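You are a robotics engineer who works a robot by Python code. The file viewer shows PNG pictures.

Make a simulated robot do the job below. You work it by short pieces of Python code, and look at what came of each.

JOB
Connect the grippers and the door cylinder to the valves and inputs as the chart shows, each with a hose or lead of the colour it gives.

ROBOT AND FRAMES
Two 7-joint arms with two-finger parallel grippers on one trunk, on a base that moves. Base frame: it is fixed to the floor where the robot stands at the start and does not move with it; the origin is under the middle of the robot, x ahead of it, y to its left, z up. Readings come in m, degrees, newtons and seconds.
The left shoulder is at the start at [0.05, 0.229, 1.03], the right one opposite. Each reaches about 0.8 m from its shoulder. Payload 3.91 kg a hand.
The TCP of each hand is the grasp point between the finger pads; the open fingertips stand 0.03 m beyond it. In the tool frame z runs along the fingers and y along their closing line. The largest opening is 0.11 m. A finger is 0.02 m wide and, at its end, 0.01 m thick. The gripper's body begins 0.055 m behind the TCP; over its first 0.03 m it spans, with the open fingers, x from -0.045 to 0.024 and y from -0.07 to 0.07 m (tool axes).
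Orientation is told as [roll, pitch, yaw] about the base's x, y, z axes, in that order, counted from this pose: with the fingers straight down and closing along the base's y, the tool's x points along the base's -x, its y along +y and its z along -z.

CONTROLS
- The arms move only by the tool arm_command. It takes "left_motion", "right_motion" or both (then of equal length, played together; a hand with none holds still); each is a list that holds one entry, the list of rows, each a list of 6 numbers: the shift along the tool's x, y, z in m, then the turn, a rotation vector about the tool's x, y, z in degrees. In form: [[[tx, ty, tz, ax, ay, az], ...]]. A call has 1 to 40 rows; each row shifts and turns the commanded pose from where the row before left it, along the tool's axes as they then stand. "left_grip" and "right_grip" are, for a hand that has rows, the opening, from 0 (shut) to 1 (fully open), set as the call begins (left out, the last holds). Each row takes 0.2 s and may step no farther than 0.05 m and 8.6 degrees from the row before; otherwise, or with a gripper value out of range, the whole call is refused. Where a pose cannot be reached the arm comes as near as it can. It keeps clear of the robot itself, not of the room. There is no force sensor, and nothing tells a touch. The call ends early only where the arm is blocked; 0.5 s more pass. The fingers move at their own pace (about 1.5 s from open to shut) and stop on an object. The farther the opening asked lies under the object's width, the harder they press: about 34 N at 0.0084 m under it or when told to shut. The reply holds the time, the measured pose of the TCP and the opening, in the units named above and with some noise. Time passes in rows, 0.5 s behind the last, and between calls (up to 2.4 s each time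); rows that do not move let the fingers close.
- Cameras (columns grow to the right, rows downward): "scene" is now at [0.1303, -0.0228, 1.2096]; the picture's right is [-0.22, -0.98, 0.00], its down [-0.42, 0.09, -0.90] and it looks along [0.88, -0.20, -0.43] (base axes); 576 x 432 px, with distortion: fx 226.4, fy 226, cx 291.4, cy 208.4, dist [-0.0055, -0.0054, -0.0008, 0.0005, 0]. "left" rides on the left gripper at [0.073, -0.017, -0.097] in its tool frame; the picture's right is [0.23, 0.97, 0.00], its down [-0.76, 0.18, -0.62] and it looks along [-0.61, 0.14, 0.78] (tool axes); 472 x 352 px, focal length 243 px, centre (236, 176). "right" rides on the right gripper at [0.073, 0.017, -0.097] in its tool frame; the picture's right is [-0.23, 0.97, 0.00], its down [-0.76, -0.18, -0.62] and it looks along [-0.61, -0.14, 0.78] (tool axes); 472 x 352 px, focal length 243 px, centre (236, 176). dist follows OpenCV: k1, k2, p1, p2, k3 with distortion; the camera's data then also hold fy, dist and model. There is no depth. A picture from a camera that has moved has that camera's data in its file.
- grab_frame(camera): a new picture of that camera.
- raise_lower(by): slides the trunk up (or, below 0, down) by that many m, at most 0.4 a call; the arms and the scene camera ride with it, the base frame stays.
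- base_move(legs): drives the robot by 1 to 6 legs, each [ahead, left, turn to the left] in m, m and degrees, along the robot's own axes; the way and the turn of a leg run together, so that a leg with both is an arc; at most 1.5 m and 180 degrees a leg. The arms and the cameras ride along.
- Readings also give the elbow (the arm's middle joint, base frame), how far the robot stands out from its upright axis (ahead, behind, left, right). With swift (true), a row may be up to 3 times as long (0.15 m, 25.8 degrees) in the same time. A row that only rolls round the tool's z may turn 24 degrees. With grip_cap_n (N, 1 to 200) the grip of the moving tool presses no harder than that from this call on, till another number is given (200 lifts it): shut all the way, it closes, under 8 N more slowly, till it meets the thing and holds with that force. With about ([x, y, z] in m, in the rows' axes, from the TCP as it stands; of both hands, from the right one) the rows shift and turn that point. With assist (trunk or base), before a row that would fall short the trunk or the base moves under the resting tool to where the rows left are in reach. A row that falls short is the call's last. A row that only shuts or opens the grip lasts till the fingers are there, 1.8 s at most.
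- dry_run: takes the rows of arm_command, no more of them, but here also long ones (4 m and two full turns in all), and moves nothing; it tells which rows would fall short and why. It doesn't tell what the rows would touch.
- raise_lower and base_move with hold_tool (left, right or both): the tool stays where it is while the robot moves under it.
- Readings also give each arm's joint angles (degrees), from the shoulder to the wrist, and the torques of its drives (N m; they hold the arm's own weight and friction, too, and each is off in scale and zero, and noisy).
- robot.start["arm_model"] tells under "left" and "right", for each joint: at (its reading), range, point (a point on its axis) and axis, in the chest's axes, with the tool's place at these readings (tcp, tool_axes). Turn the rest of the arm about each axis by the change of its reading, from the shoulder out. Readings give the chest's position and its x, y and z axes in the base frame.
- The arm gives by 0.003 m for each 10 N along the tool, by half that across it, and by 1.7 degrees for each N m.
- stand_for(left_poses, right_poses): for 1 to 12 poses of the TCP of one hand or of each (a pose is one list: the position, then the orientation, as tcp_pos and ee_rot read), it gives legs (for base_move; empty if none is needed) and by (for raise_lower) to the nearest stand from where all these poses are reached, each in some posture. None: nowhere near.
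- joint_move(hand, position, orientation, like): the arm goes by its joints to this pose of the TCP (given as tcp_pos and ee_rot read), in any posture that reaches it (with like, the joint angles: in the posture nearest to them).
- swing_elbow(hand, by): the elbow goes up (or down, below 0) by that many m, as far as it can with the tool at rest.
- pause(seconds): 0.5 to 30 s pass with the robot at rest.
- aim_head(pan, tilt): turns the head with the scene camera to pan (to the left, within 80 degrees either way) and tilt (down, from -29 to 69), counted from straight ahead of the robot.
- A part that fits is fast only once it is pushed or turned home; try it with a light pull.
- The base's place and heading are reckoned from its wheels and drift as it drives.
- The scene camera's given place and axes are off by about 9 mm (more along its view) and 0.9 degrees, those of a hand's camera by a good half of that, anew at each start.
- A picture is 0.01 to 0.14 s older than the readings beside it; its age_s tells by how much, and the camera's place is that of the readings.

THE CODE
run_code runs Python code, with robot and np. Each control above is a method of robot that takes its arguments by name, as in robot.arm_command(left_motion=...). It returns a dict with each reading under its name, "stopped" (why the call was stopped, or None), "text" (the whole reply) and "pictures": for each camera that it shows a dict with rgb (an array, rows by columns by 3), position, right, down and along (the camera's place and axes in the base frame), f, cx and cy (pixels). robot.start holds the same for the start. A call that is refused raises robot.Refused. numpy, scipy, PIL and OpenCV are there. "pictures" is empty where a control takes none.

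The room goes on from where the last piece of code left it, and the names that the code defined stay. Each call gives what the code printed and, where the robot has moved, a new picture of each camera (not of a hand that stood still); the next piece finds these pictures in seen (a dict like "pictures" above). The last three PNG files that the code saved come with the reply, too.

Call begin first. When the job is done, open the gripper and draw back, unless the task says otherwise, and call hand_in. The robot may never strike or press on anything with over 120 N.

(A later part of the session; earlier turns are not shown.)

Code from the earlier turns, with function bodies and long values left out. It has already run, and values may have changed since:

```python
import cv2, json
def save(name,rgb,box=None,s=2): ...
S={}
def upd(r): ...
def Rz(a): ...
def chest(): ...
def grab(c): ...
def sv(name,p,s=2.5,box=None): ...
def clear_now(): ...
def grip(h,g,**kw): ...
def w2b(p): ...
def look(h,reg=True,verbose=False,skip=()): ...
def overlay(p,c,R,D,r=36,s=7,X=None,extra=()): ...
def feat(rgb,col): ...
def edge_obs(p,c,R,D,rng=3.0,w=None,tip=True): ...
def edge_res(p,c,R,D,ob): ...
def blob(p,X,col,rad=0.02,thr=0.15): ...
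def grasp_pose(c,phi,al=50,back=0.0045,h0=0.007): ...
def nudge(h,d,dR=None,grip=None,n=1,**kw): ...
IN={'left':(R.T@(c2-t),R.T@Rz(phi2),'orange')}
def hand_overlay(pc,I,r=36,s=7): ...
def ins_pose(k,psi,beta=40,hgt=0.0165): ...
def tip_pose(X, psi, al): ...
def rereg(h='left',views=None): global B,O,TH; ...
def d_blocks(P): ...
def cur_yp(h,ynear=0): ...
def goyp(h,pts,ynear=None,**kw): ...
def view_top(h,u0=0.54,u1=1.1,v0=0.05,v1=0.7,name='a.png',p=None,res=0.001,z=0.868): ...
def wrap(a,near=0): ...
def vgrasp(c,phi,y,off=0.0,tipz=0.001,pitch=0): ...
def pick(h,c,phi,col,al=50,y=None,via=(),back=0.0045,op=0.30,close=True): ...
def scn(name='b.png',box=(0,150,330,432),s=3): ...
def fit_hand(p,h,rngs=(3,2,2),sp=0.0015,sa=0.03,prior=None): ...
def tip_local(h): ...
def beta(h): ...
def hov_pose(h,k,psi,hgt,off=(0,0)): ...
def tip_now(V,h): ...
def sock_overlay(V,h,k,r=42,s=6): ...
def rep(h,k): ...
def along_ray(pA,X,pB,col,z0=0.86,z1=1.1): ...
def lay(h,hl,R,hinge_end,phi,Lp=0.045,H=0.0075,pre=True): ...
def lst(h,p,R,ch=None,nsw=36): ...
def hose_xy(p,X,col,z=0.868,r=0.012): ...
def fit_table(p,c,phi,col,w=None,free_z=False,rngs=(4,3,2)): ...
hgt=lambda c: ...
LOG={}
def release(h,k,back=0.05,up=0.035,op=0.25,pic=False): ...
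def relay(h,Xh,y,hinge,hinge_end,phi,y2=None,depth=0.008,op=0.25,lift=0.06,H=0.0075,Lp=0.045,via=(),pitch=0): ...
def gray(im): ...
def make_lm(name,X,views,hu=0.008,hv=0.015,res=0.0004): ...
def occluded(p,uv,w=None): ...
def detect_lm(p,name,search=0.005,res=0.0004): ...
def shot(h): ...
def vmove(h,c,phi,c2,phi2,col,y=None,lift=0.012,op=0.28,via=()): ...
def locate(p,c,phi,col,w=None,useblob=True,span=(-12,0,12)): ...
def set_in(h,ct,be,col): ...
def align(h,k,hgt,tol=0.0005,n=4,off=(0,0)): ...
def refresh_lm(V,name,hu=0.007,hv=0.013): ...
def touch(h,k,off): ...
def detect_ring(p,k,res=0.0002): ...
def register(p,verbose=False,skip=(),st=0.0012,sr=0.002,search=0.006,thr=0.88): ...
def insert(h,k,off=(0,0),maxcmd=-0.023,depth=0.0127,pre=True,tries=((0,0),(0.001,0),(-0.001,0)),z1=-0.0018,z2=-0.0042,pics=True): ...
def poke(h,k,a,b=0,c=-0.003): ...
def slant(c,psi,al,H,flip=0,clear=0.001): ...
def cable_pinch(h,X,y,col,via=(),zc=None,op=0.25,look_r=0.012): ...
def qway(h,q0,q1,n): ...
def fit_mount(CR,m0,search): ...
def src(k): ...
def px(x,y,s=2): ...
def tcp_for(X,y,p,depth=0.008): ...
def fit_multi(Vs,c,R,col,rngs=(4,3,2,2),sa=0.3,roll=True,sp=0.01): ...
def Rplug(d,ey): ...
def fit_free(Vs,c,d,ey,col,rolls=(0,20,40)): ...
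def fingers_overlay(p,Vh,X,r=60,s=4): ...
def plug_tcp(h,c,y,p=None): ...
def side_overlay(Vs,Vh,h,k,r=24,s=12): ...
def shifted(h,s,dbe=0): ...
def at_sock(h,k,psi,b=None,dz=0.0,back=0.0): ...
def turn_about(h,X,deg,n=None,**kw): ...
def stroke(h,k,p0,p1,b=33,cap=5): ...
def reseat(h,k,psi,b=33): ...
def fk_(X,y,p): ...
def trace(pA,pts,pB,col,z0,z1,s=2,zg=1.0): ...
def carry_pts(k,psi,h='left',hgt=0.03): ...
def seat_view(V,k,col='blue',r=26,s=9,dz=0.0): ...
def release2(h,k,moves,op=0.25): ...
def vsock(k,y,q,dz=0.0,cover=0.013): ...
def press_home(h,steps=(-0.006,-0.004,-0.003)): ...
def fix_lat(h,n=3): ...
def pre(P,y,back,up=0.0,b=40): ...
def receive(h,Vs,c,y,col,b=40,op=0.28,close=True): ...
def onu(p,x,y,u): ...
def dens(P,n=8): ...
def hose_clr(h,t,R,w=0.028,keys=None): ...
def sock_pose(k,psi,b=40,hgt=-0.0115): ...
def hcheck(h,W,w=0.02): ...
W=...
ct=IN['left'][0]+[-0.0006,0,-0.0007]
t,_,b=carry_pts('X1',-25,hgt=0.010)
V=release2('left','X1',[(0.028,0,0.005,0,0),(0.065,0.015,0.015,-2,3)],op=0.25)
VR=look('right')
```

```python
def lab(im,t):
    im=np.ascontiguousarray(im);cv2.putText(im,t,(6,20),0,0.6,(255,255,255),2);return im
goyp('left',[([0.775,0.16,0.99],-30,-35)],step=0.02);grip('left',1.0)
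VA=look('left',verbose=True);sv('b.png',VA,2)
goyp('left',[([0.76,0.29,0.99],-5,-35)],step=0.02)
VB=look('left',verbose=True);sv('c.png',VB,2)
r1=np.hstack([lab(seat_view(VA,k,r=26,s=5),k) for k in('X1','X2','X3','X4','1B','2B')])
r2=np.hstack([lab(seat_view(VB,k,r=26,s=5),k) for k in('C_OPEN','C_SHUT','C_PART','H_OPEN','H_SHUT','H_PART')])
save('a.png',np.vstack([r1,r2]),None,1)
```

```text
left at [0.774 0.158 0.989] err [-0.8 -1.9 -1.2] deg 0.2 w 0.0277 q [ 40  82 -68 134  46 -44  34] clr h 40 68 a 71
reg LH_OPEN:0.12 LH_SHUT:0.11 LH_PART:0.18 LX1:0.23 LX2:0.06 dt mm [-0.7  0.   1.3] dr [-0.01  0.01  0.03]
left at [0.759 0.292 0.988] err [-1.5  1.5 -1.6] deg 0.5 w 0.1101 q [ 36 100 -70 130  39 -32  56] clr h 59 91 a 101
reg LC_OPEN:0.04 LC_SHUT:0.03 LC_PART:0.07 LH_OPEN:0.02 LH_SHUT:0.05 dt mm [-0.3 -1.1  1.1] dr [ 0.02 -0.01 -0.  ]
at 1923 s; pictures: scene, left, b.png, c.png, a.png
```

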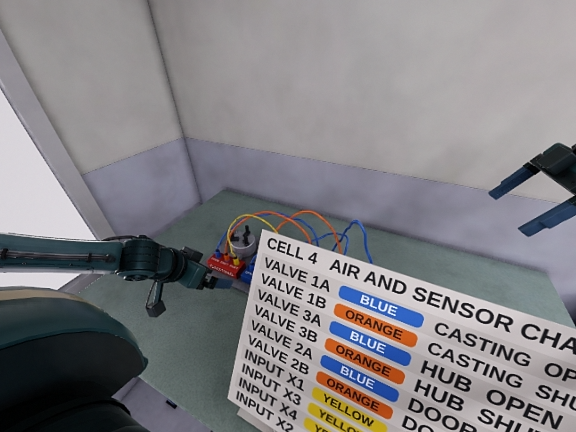

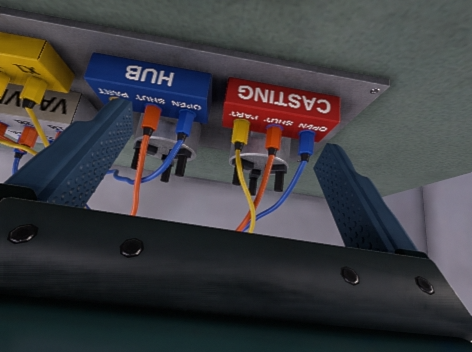

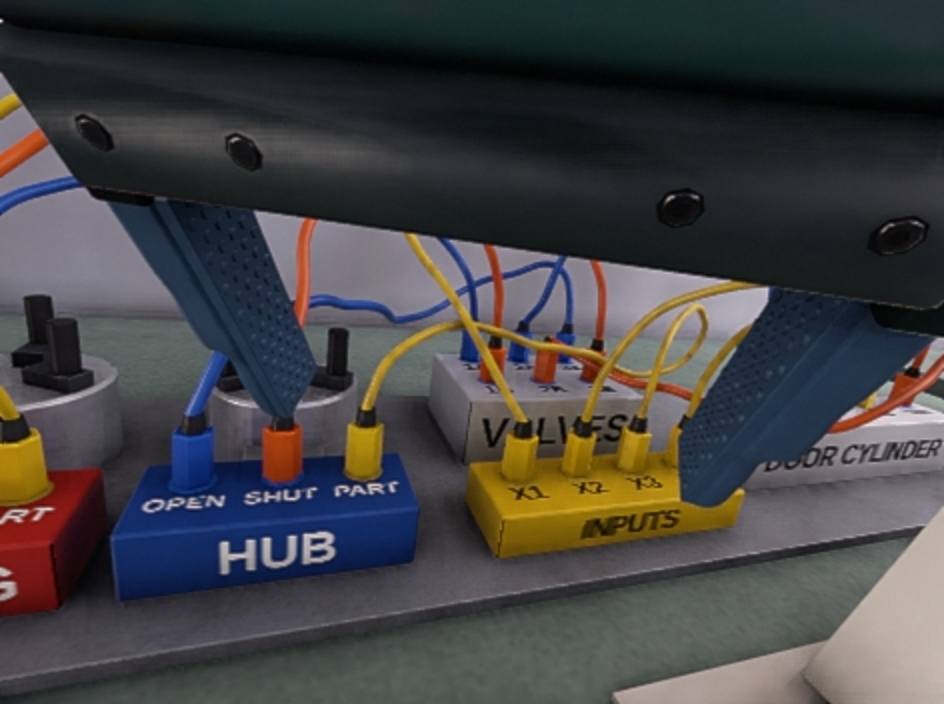

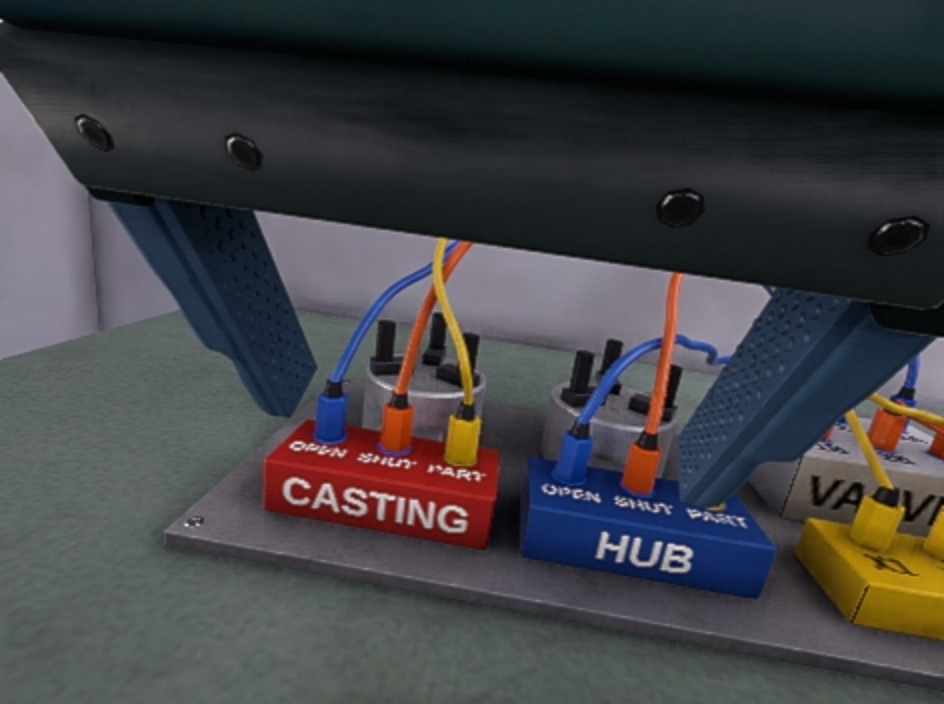

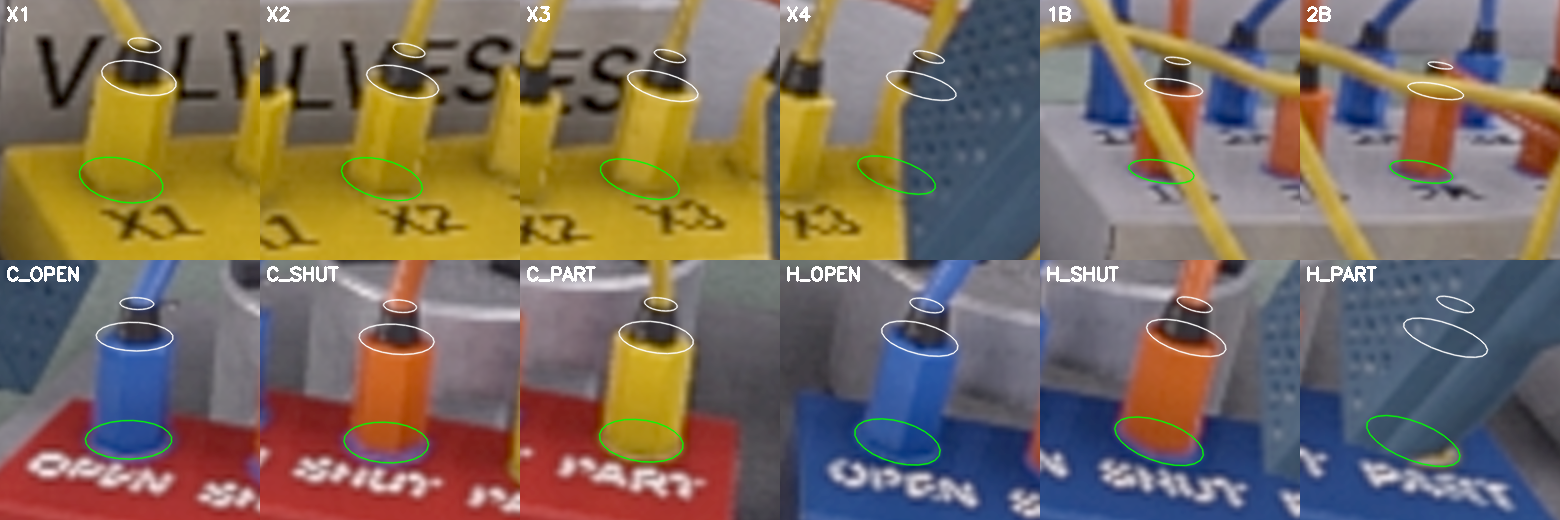

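```python
goyp('left',[([0.76,0.19,1.0],-42,-33)],step=0.02)
VC=look('left',verbose=True)
goyp('left',[([0.72,0.30,1.10],-35,-22),([0.70,0.36,1.22],-30,-22)],step=0.03)
W=[([1.02,-0.27,1.12],92,-33),([1.03,-0.20,1.01],85,-38)]
hcheck('right',W,0.11);goyp('right',W,test=True)
```

```text
left at [0.761 0.188 1.   ] err [ 1.  -1.8  0.3] deg 0.3 w 0.1101 q [ 34  90 -59 131  71 -38   3] clr h 63 99 a 126
reg LH_OPEN:0.08 LH_SHUT:0.05 LH_PART:0.07 LX1:0.12 LX2:0.06 LX3:0.11 LX4:0.08 L3B:0.12 dt mm [-0.8 -0.4  0.9] dr [-0.    0.02  0.03]
left at [0.7   0.36  1.222] err [ 0.1 -0.5  2.3] deg 0.2 w 0.1101 q [ 54 120 -44 118 122 -74 -26] clr h 73 120 a 142
[ 1.02 -0.27  1.12] {}
[ 1.03 -0.2   1.01] {}
check: rows 7 hand-chart 178 hand-blocks 96 arm 25 self 95 ikerr 0.0 qend [ 82.  20. -98.  43. 130. -63. -75.]
every row is in reach
at 1927 s; pictures: scene, left
```

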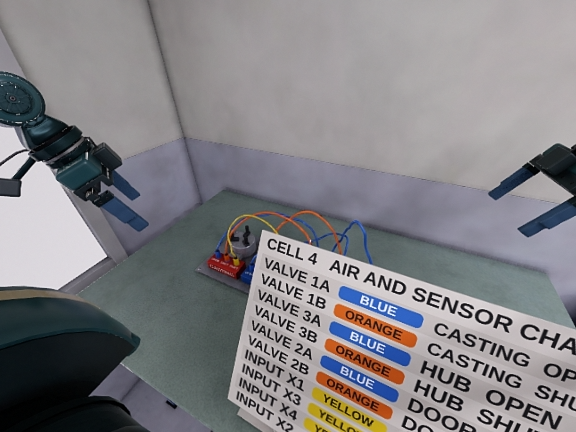

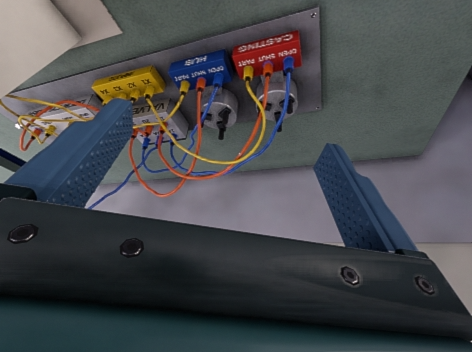

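```python
goyp('right',[([1.02,-0.27,1.12],92,-33),([1.025,-0.23,1.03],88,-35)],step=0.02)
VD=look('right',verbose=True);sv('b.png',VD,2)
goyp('right',[([0.99,-0.33,1.08],112,-30)],step=0.02)
VE=look('right',verbose=True);sv('c.png',VE,2)
r1=np.hstack([lab(seat_view(VC,k,r=20,s=6),k) for k in('H_PART','X4','1A','2A','3A','3B')])
r2=np.hstack([lab(seat_view(VD,k,r=20,s=6),k) for k in('3A','3B')]+[lab(seat_view(VE,k,r=20,s=6),k) for k in('D_OPEN','D_HOME','D_END','D_SHUT')])
save('a.png',np.vstack([r1,r2]),None,1);print(LOG)
```

```text
right at [ 1.026 -0.23   1.029] err [ 0.5 -0.  -0.9] deg 0.5 w 0.1101 q [ 83  23 -95  44 126 -68 -77] clr h 178 113 a 42
reg L3B:0.08 dt mm [ 1.3 -0.3  0.1] dr [ 0.02 -0.    0.01]
right at [ 0.989 -0.33   1.08 ] err [-1.1 -0.1 -0. ] deg 0.6 w 0.1101 q [  90   30  -98   43  125  -90 -100] clr h 177 122 a 49
reg L3B:0.49 LD_END:0.21 dt mm [ 0.6 -0.8  0.5] dr [ 0.02 -0.01  0.03]
{'3A': ('blue', np.float64(-12.4), np.float64(-12.2)), '1A': ('blue', np.float64(-12.8), np.float64(-12.7)), 'C_OPEN': ('blue', np.float64(-12.4), np.float64(-12.1)), '2A': ('blue', np.float64(-12.9), np.float64(-12.9)), 'D_OPEN': ('blue', -13.2, -12.7), '3B': ('orange', -12.2, -12.2), 'H_SHUT': ('orange', -11.8, -11.6), 'D_SHUT': ('orange', -11.2, -11.8), '2B': ('orange', -12.8, -12.8), '1B': ('orange', -12.7, -12.6), 'C_SHUT': ('orange', -12.5, -12.6), 'X4': ('yellow', -11.6, -11.6), 'D_HOME': ('yellow', -10.7, -10.2), 'H_PART': ('yellow', -11.5, -11.4), 'X3': ('yellow', -12.0, -11.8), 'X2': ('yellow', -12.7, -12.7), 'D_END': ('yellow', -11.9, -11.2), 'C_PART': ('yellow', -11.6, -11.5), 'X1': ('yellow', -11.8, -11.7)}
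at 1933 s; pictures: scene, right, b.png, c.png, a.png
```

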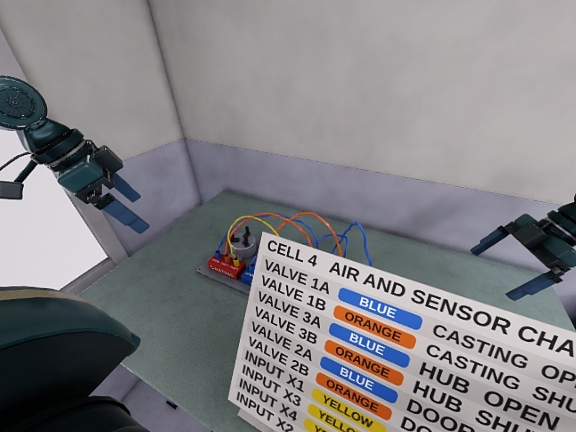

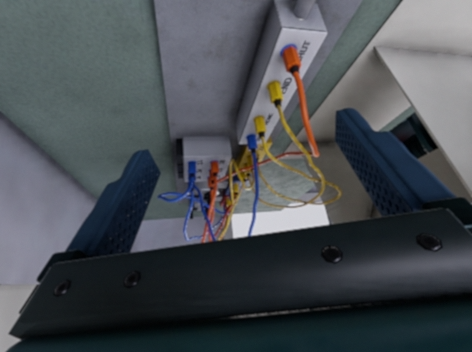

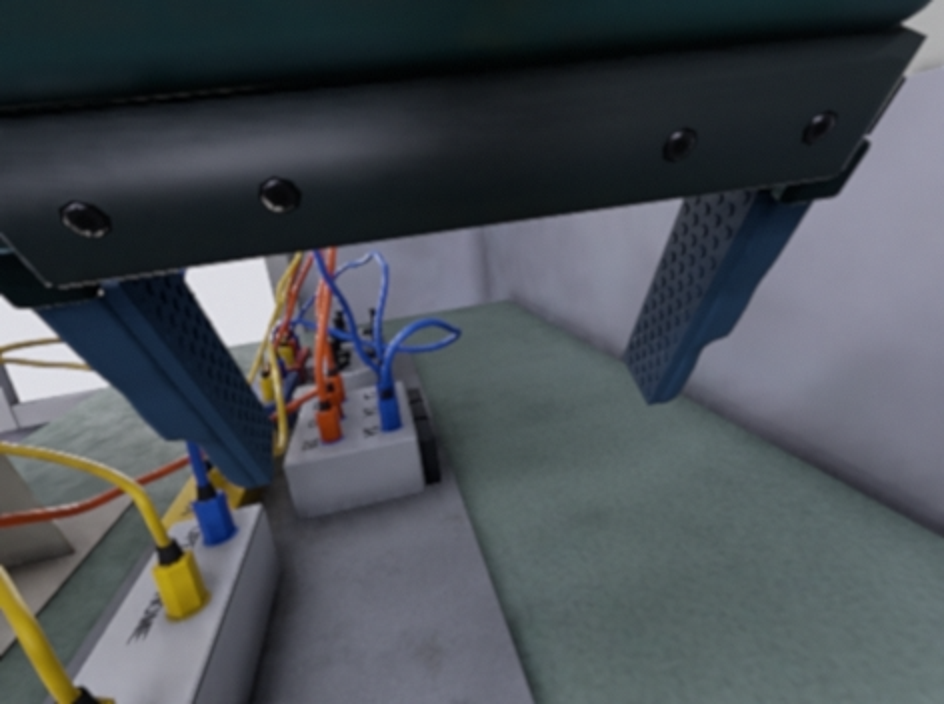

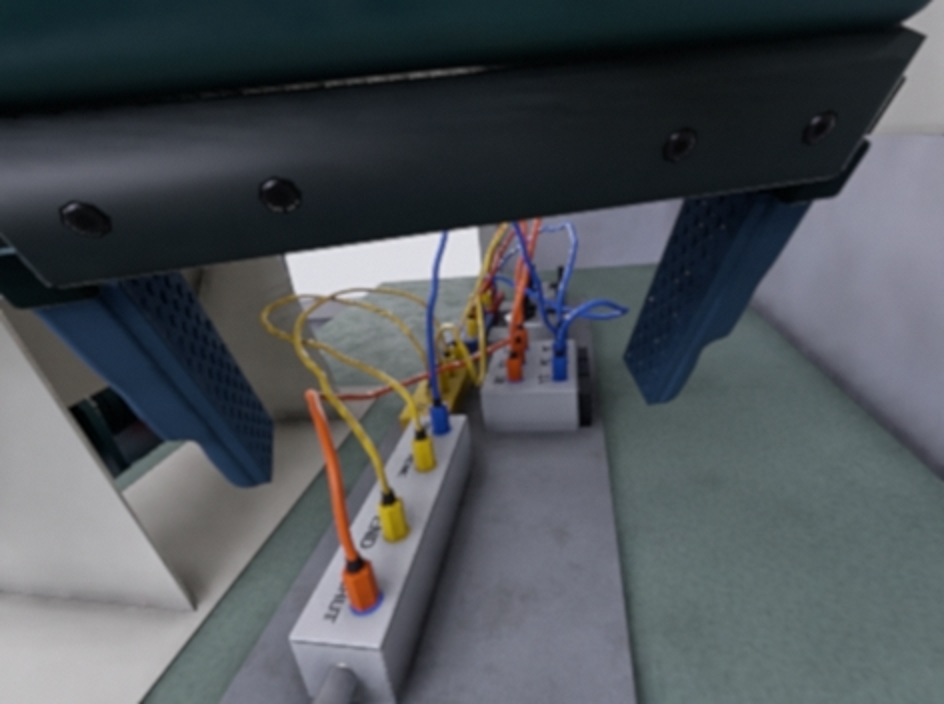

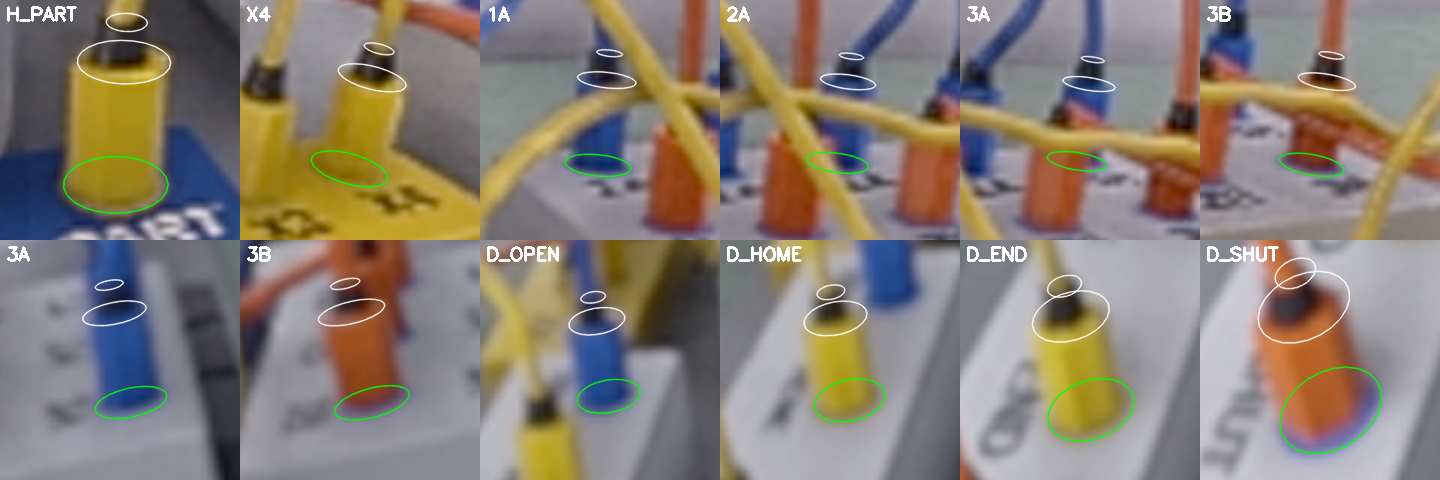

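```python
goyp('right',[([0.95,-0.42,1.17],85,-25),([0.80,-0.52,1.24],45,-25)]);clear_now()
r=upd(robot.base_move(legs=[[-0.22,0,0]]));print(r['stopped'],chest()[0]);clear_now()
upd(robot.aim_head(pan=5,tilt=42));upd(robot.pause(seconds=2))
p=grab('scene');save('a.png',p['rgb'],(90,60,490,400),3);print(S['left_gripper_width'],S['right_gripper_width'])
```

```text
right at [ 0.798 -0.523  1.241] err [-2.4 -3.5  1.3] deg 0.3 w 0.1101 q [122  88 -96 103 109 -92 -26] clr h 130 189 a 111
left: hand-chart 210 hand-blocks 285 arm 212 self 191 el [0.34 0.4  1.37] | right: hand-chart 146 hand-blocks 366 arm 208 self 212 el [ 0.47 -0.64  1.29] | 
None [ 0.1766 -0.0994  1.2721]
left: hand-chart 315 hand-blocks 285 arm 266 self 191 el [0.12 0.4  1.37] | right: hand-chart 227 hand-blocks 370 arm 343 self 213 el [ 0.26 -0.64  1.29] | 
0.1101 0.1101
at 1941 s; pictures: scene, right, left, a.png
```

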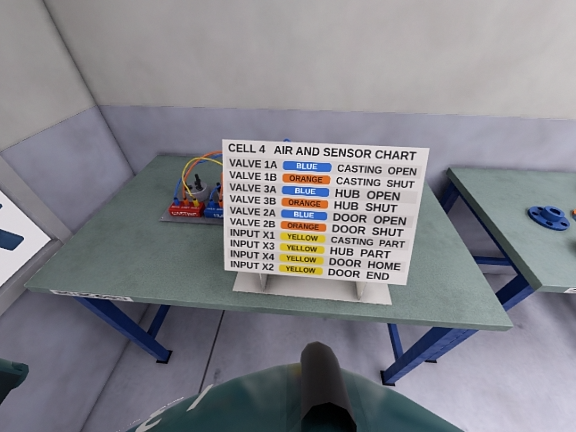

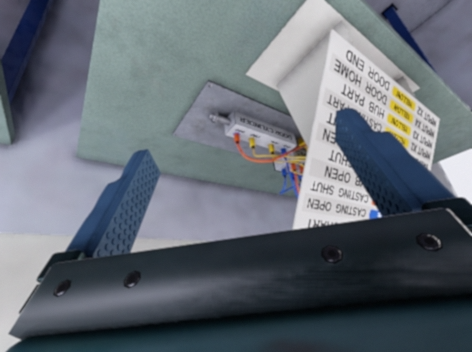

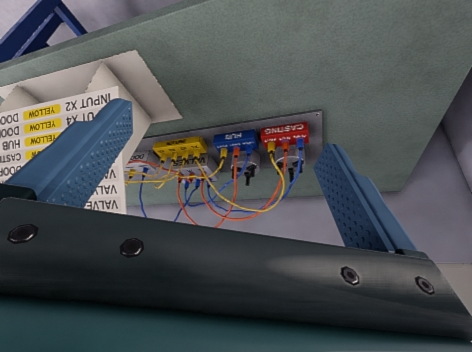

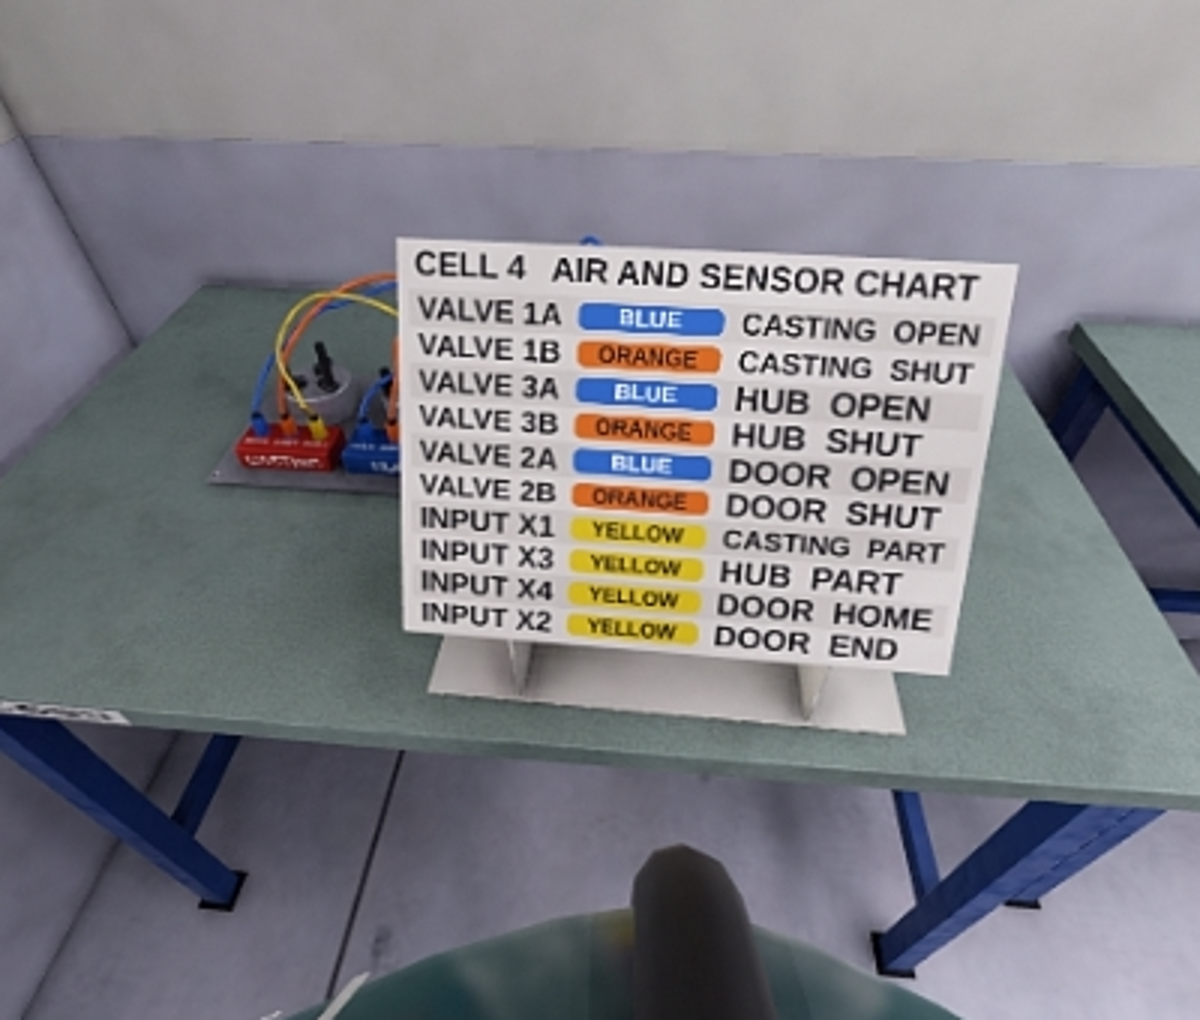

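Request:
hand_in()

```text
Handed in.
```

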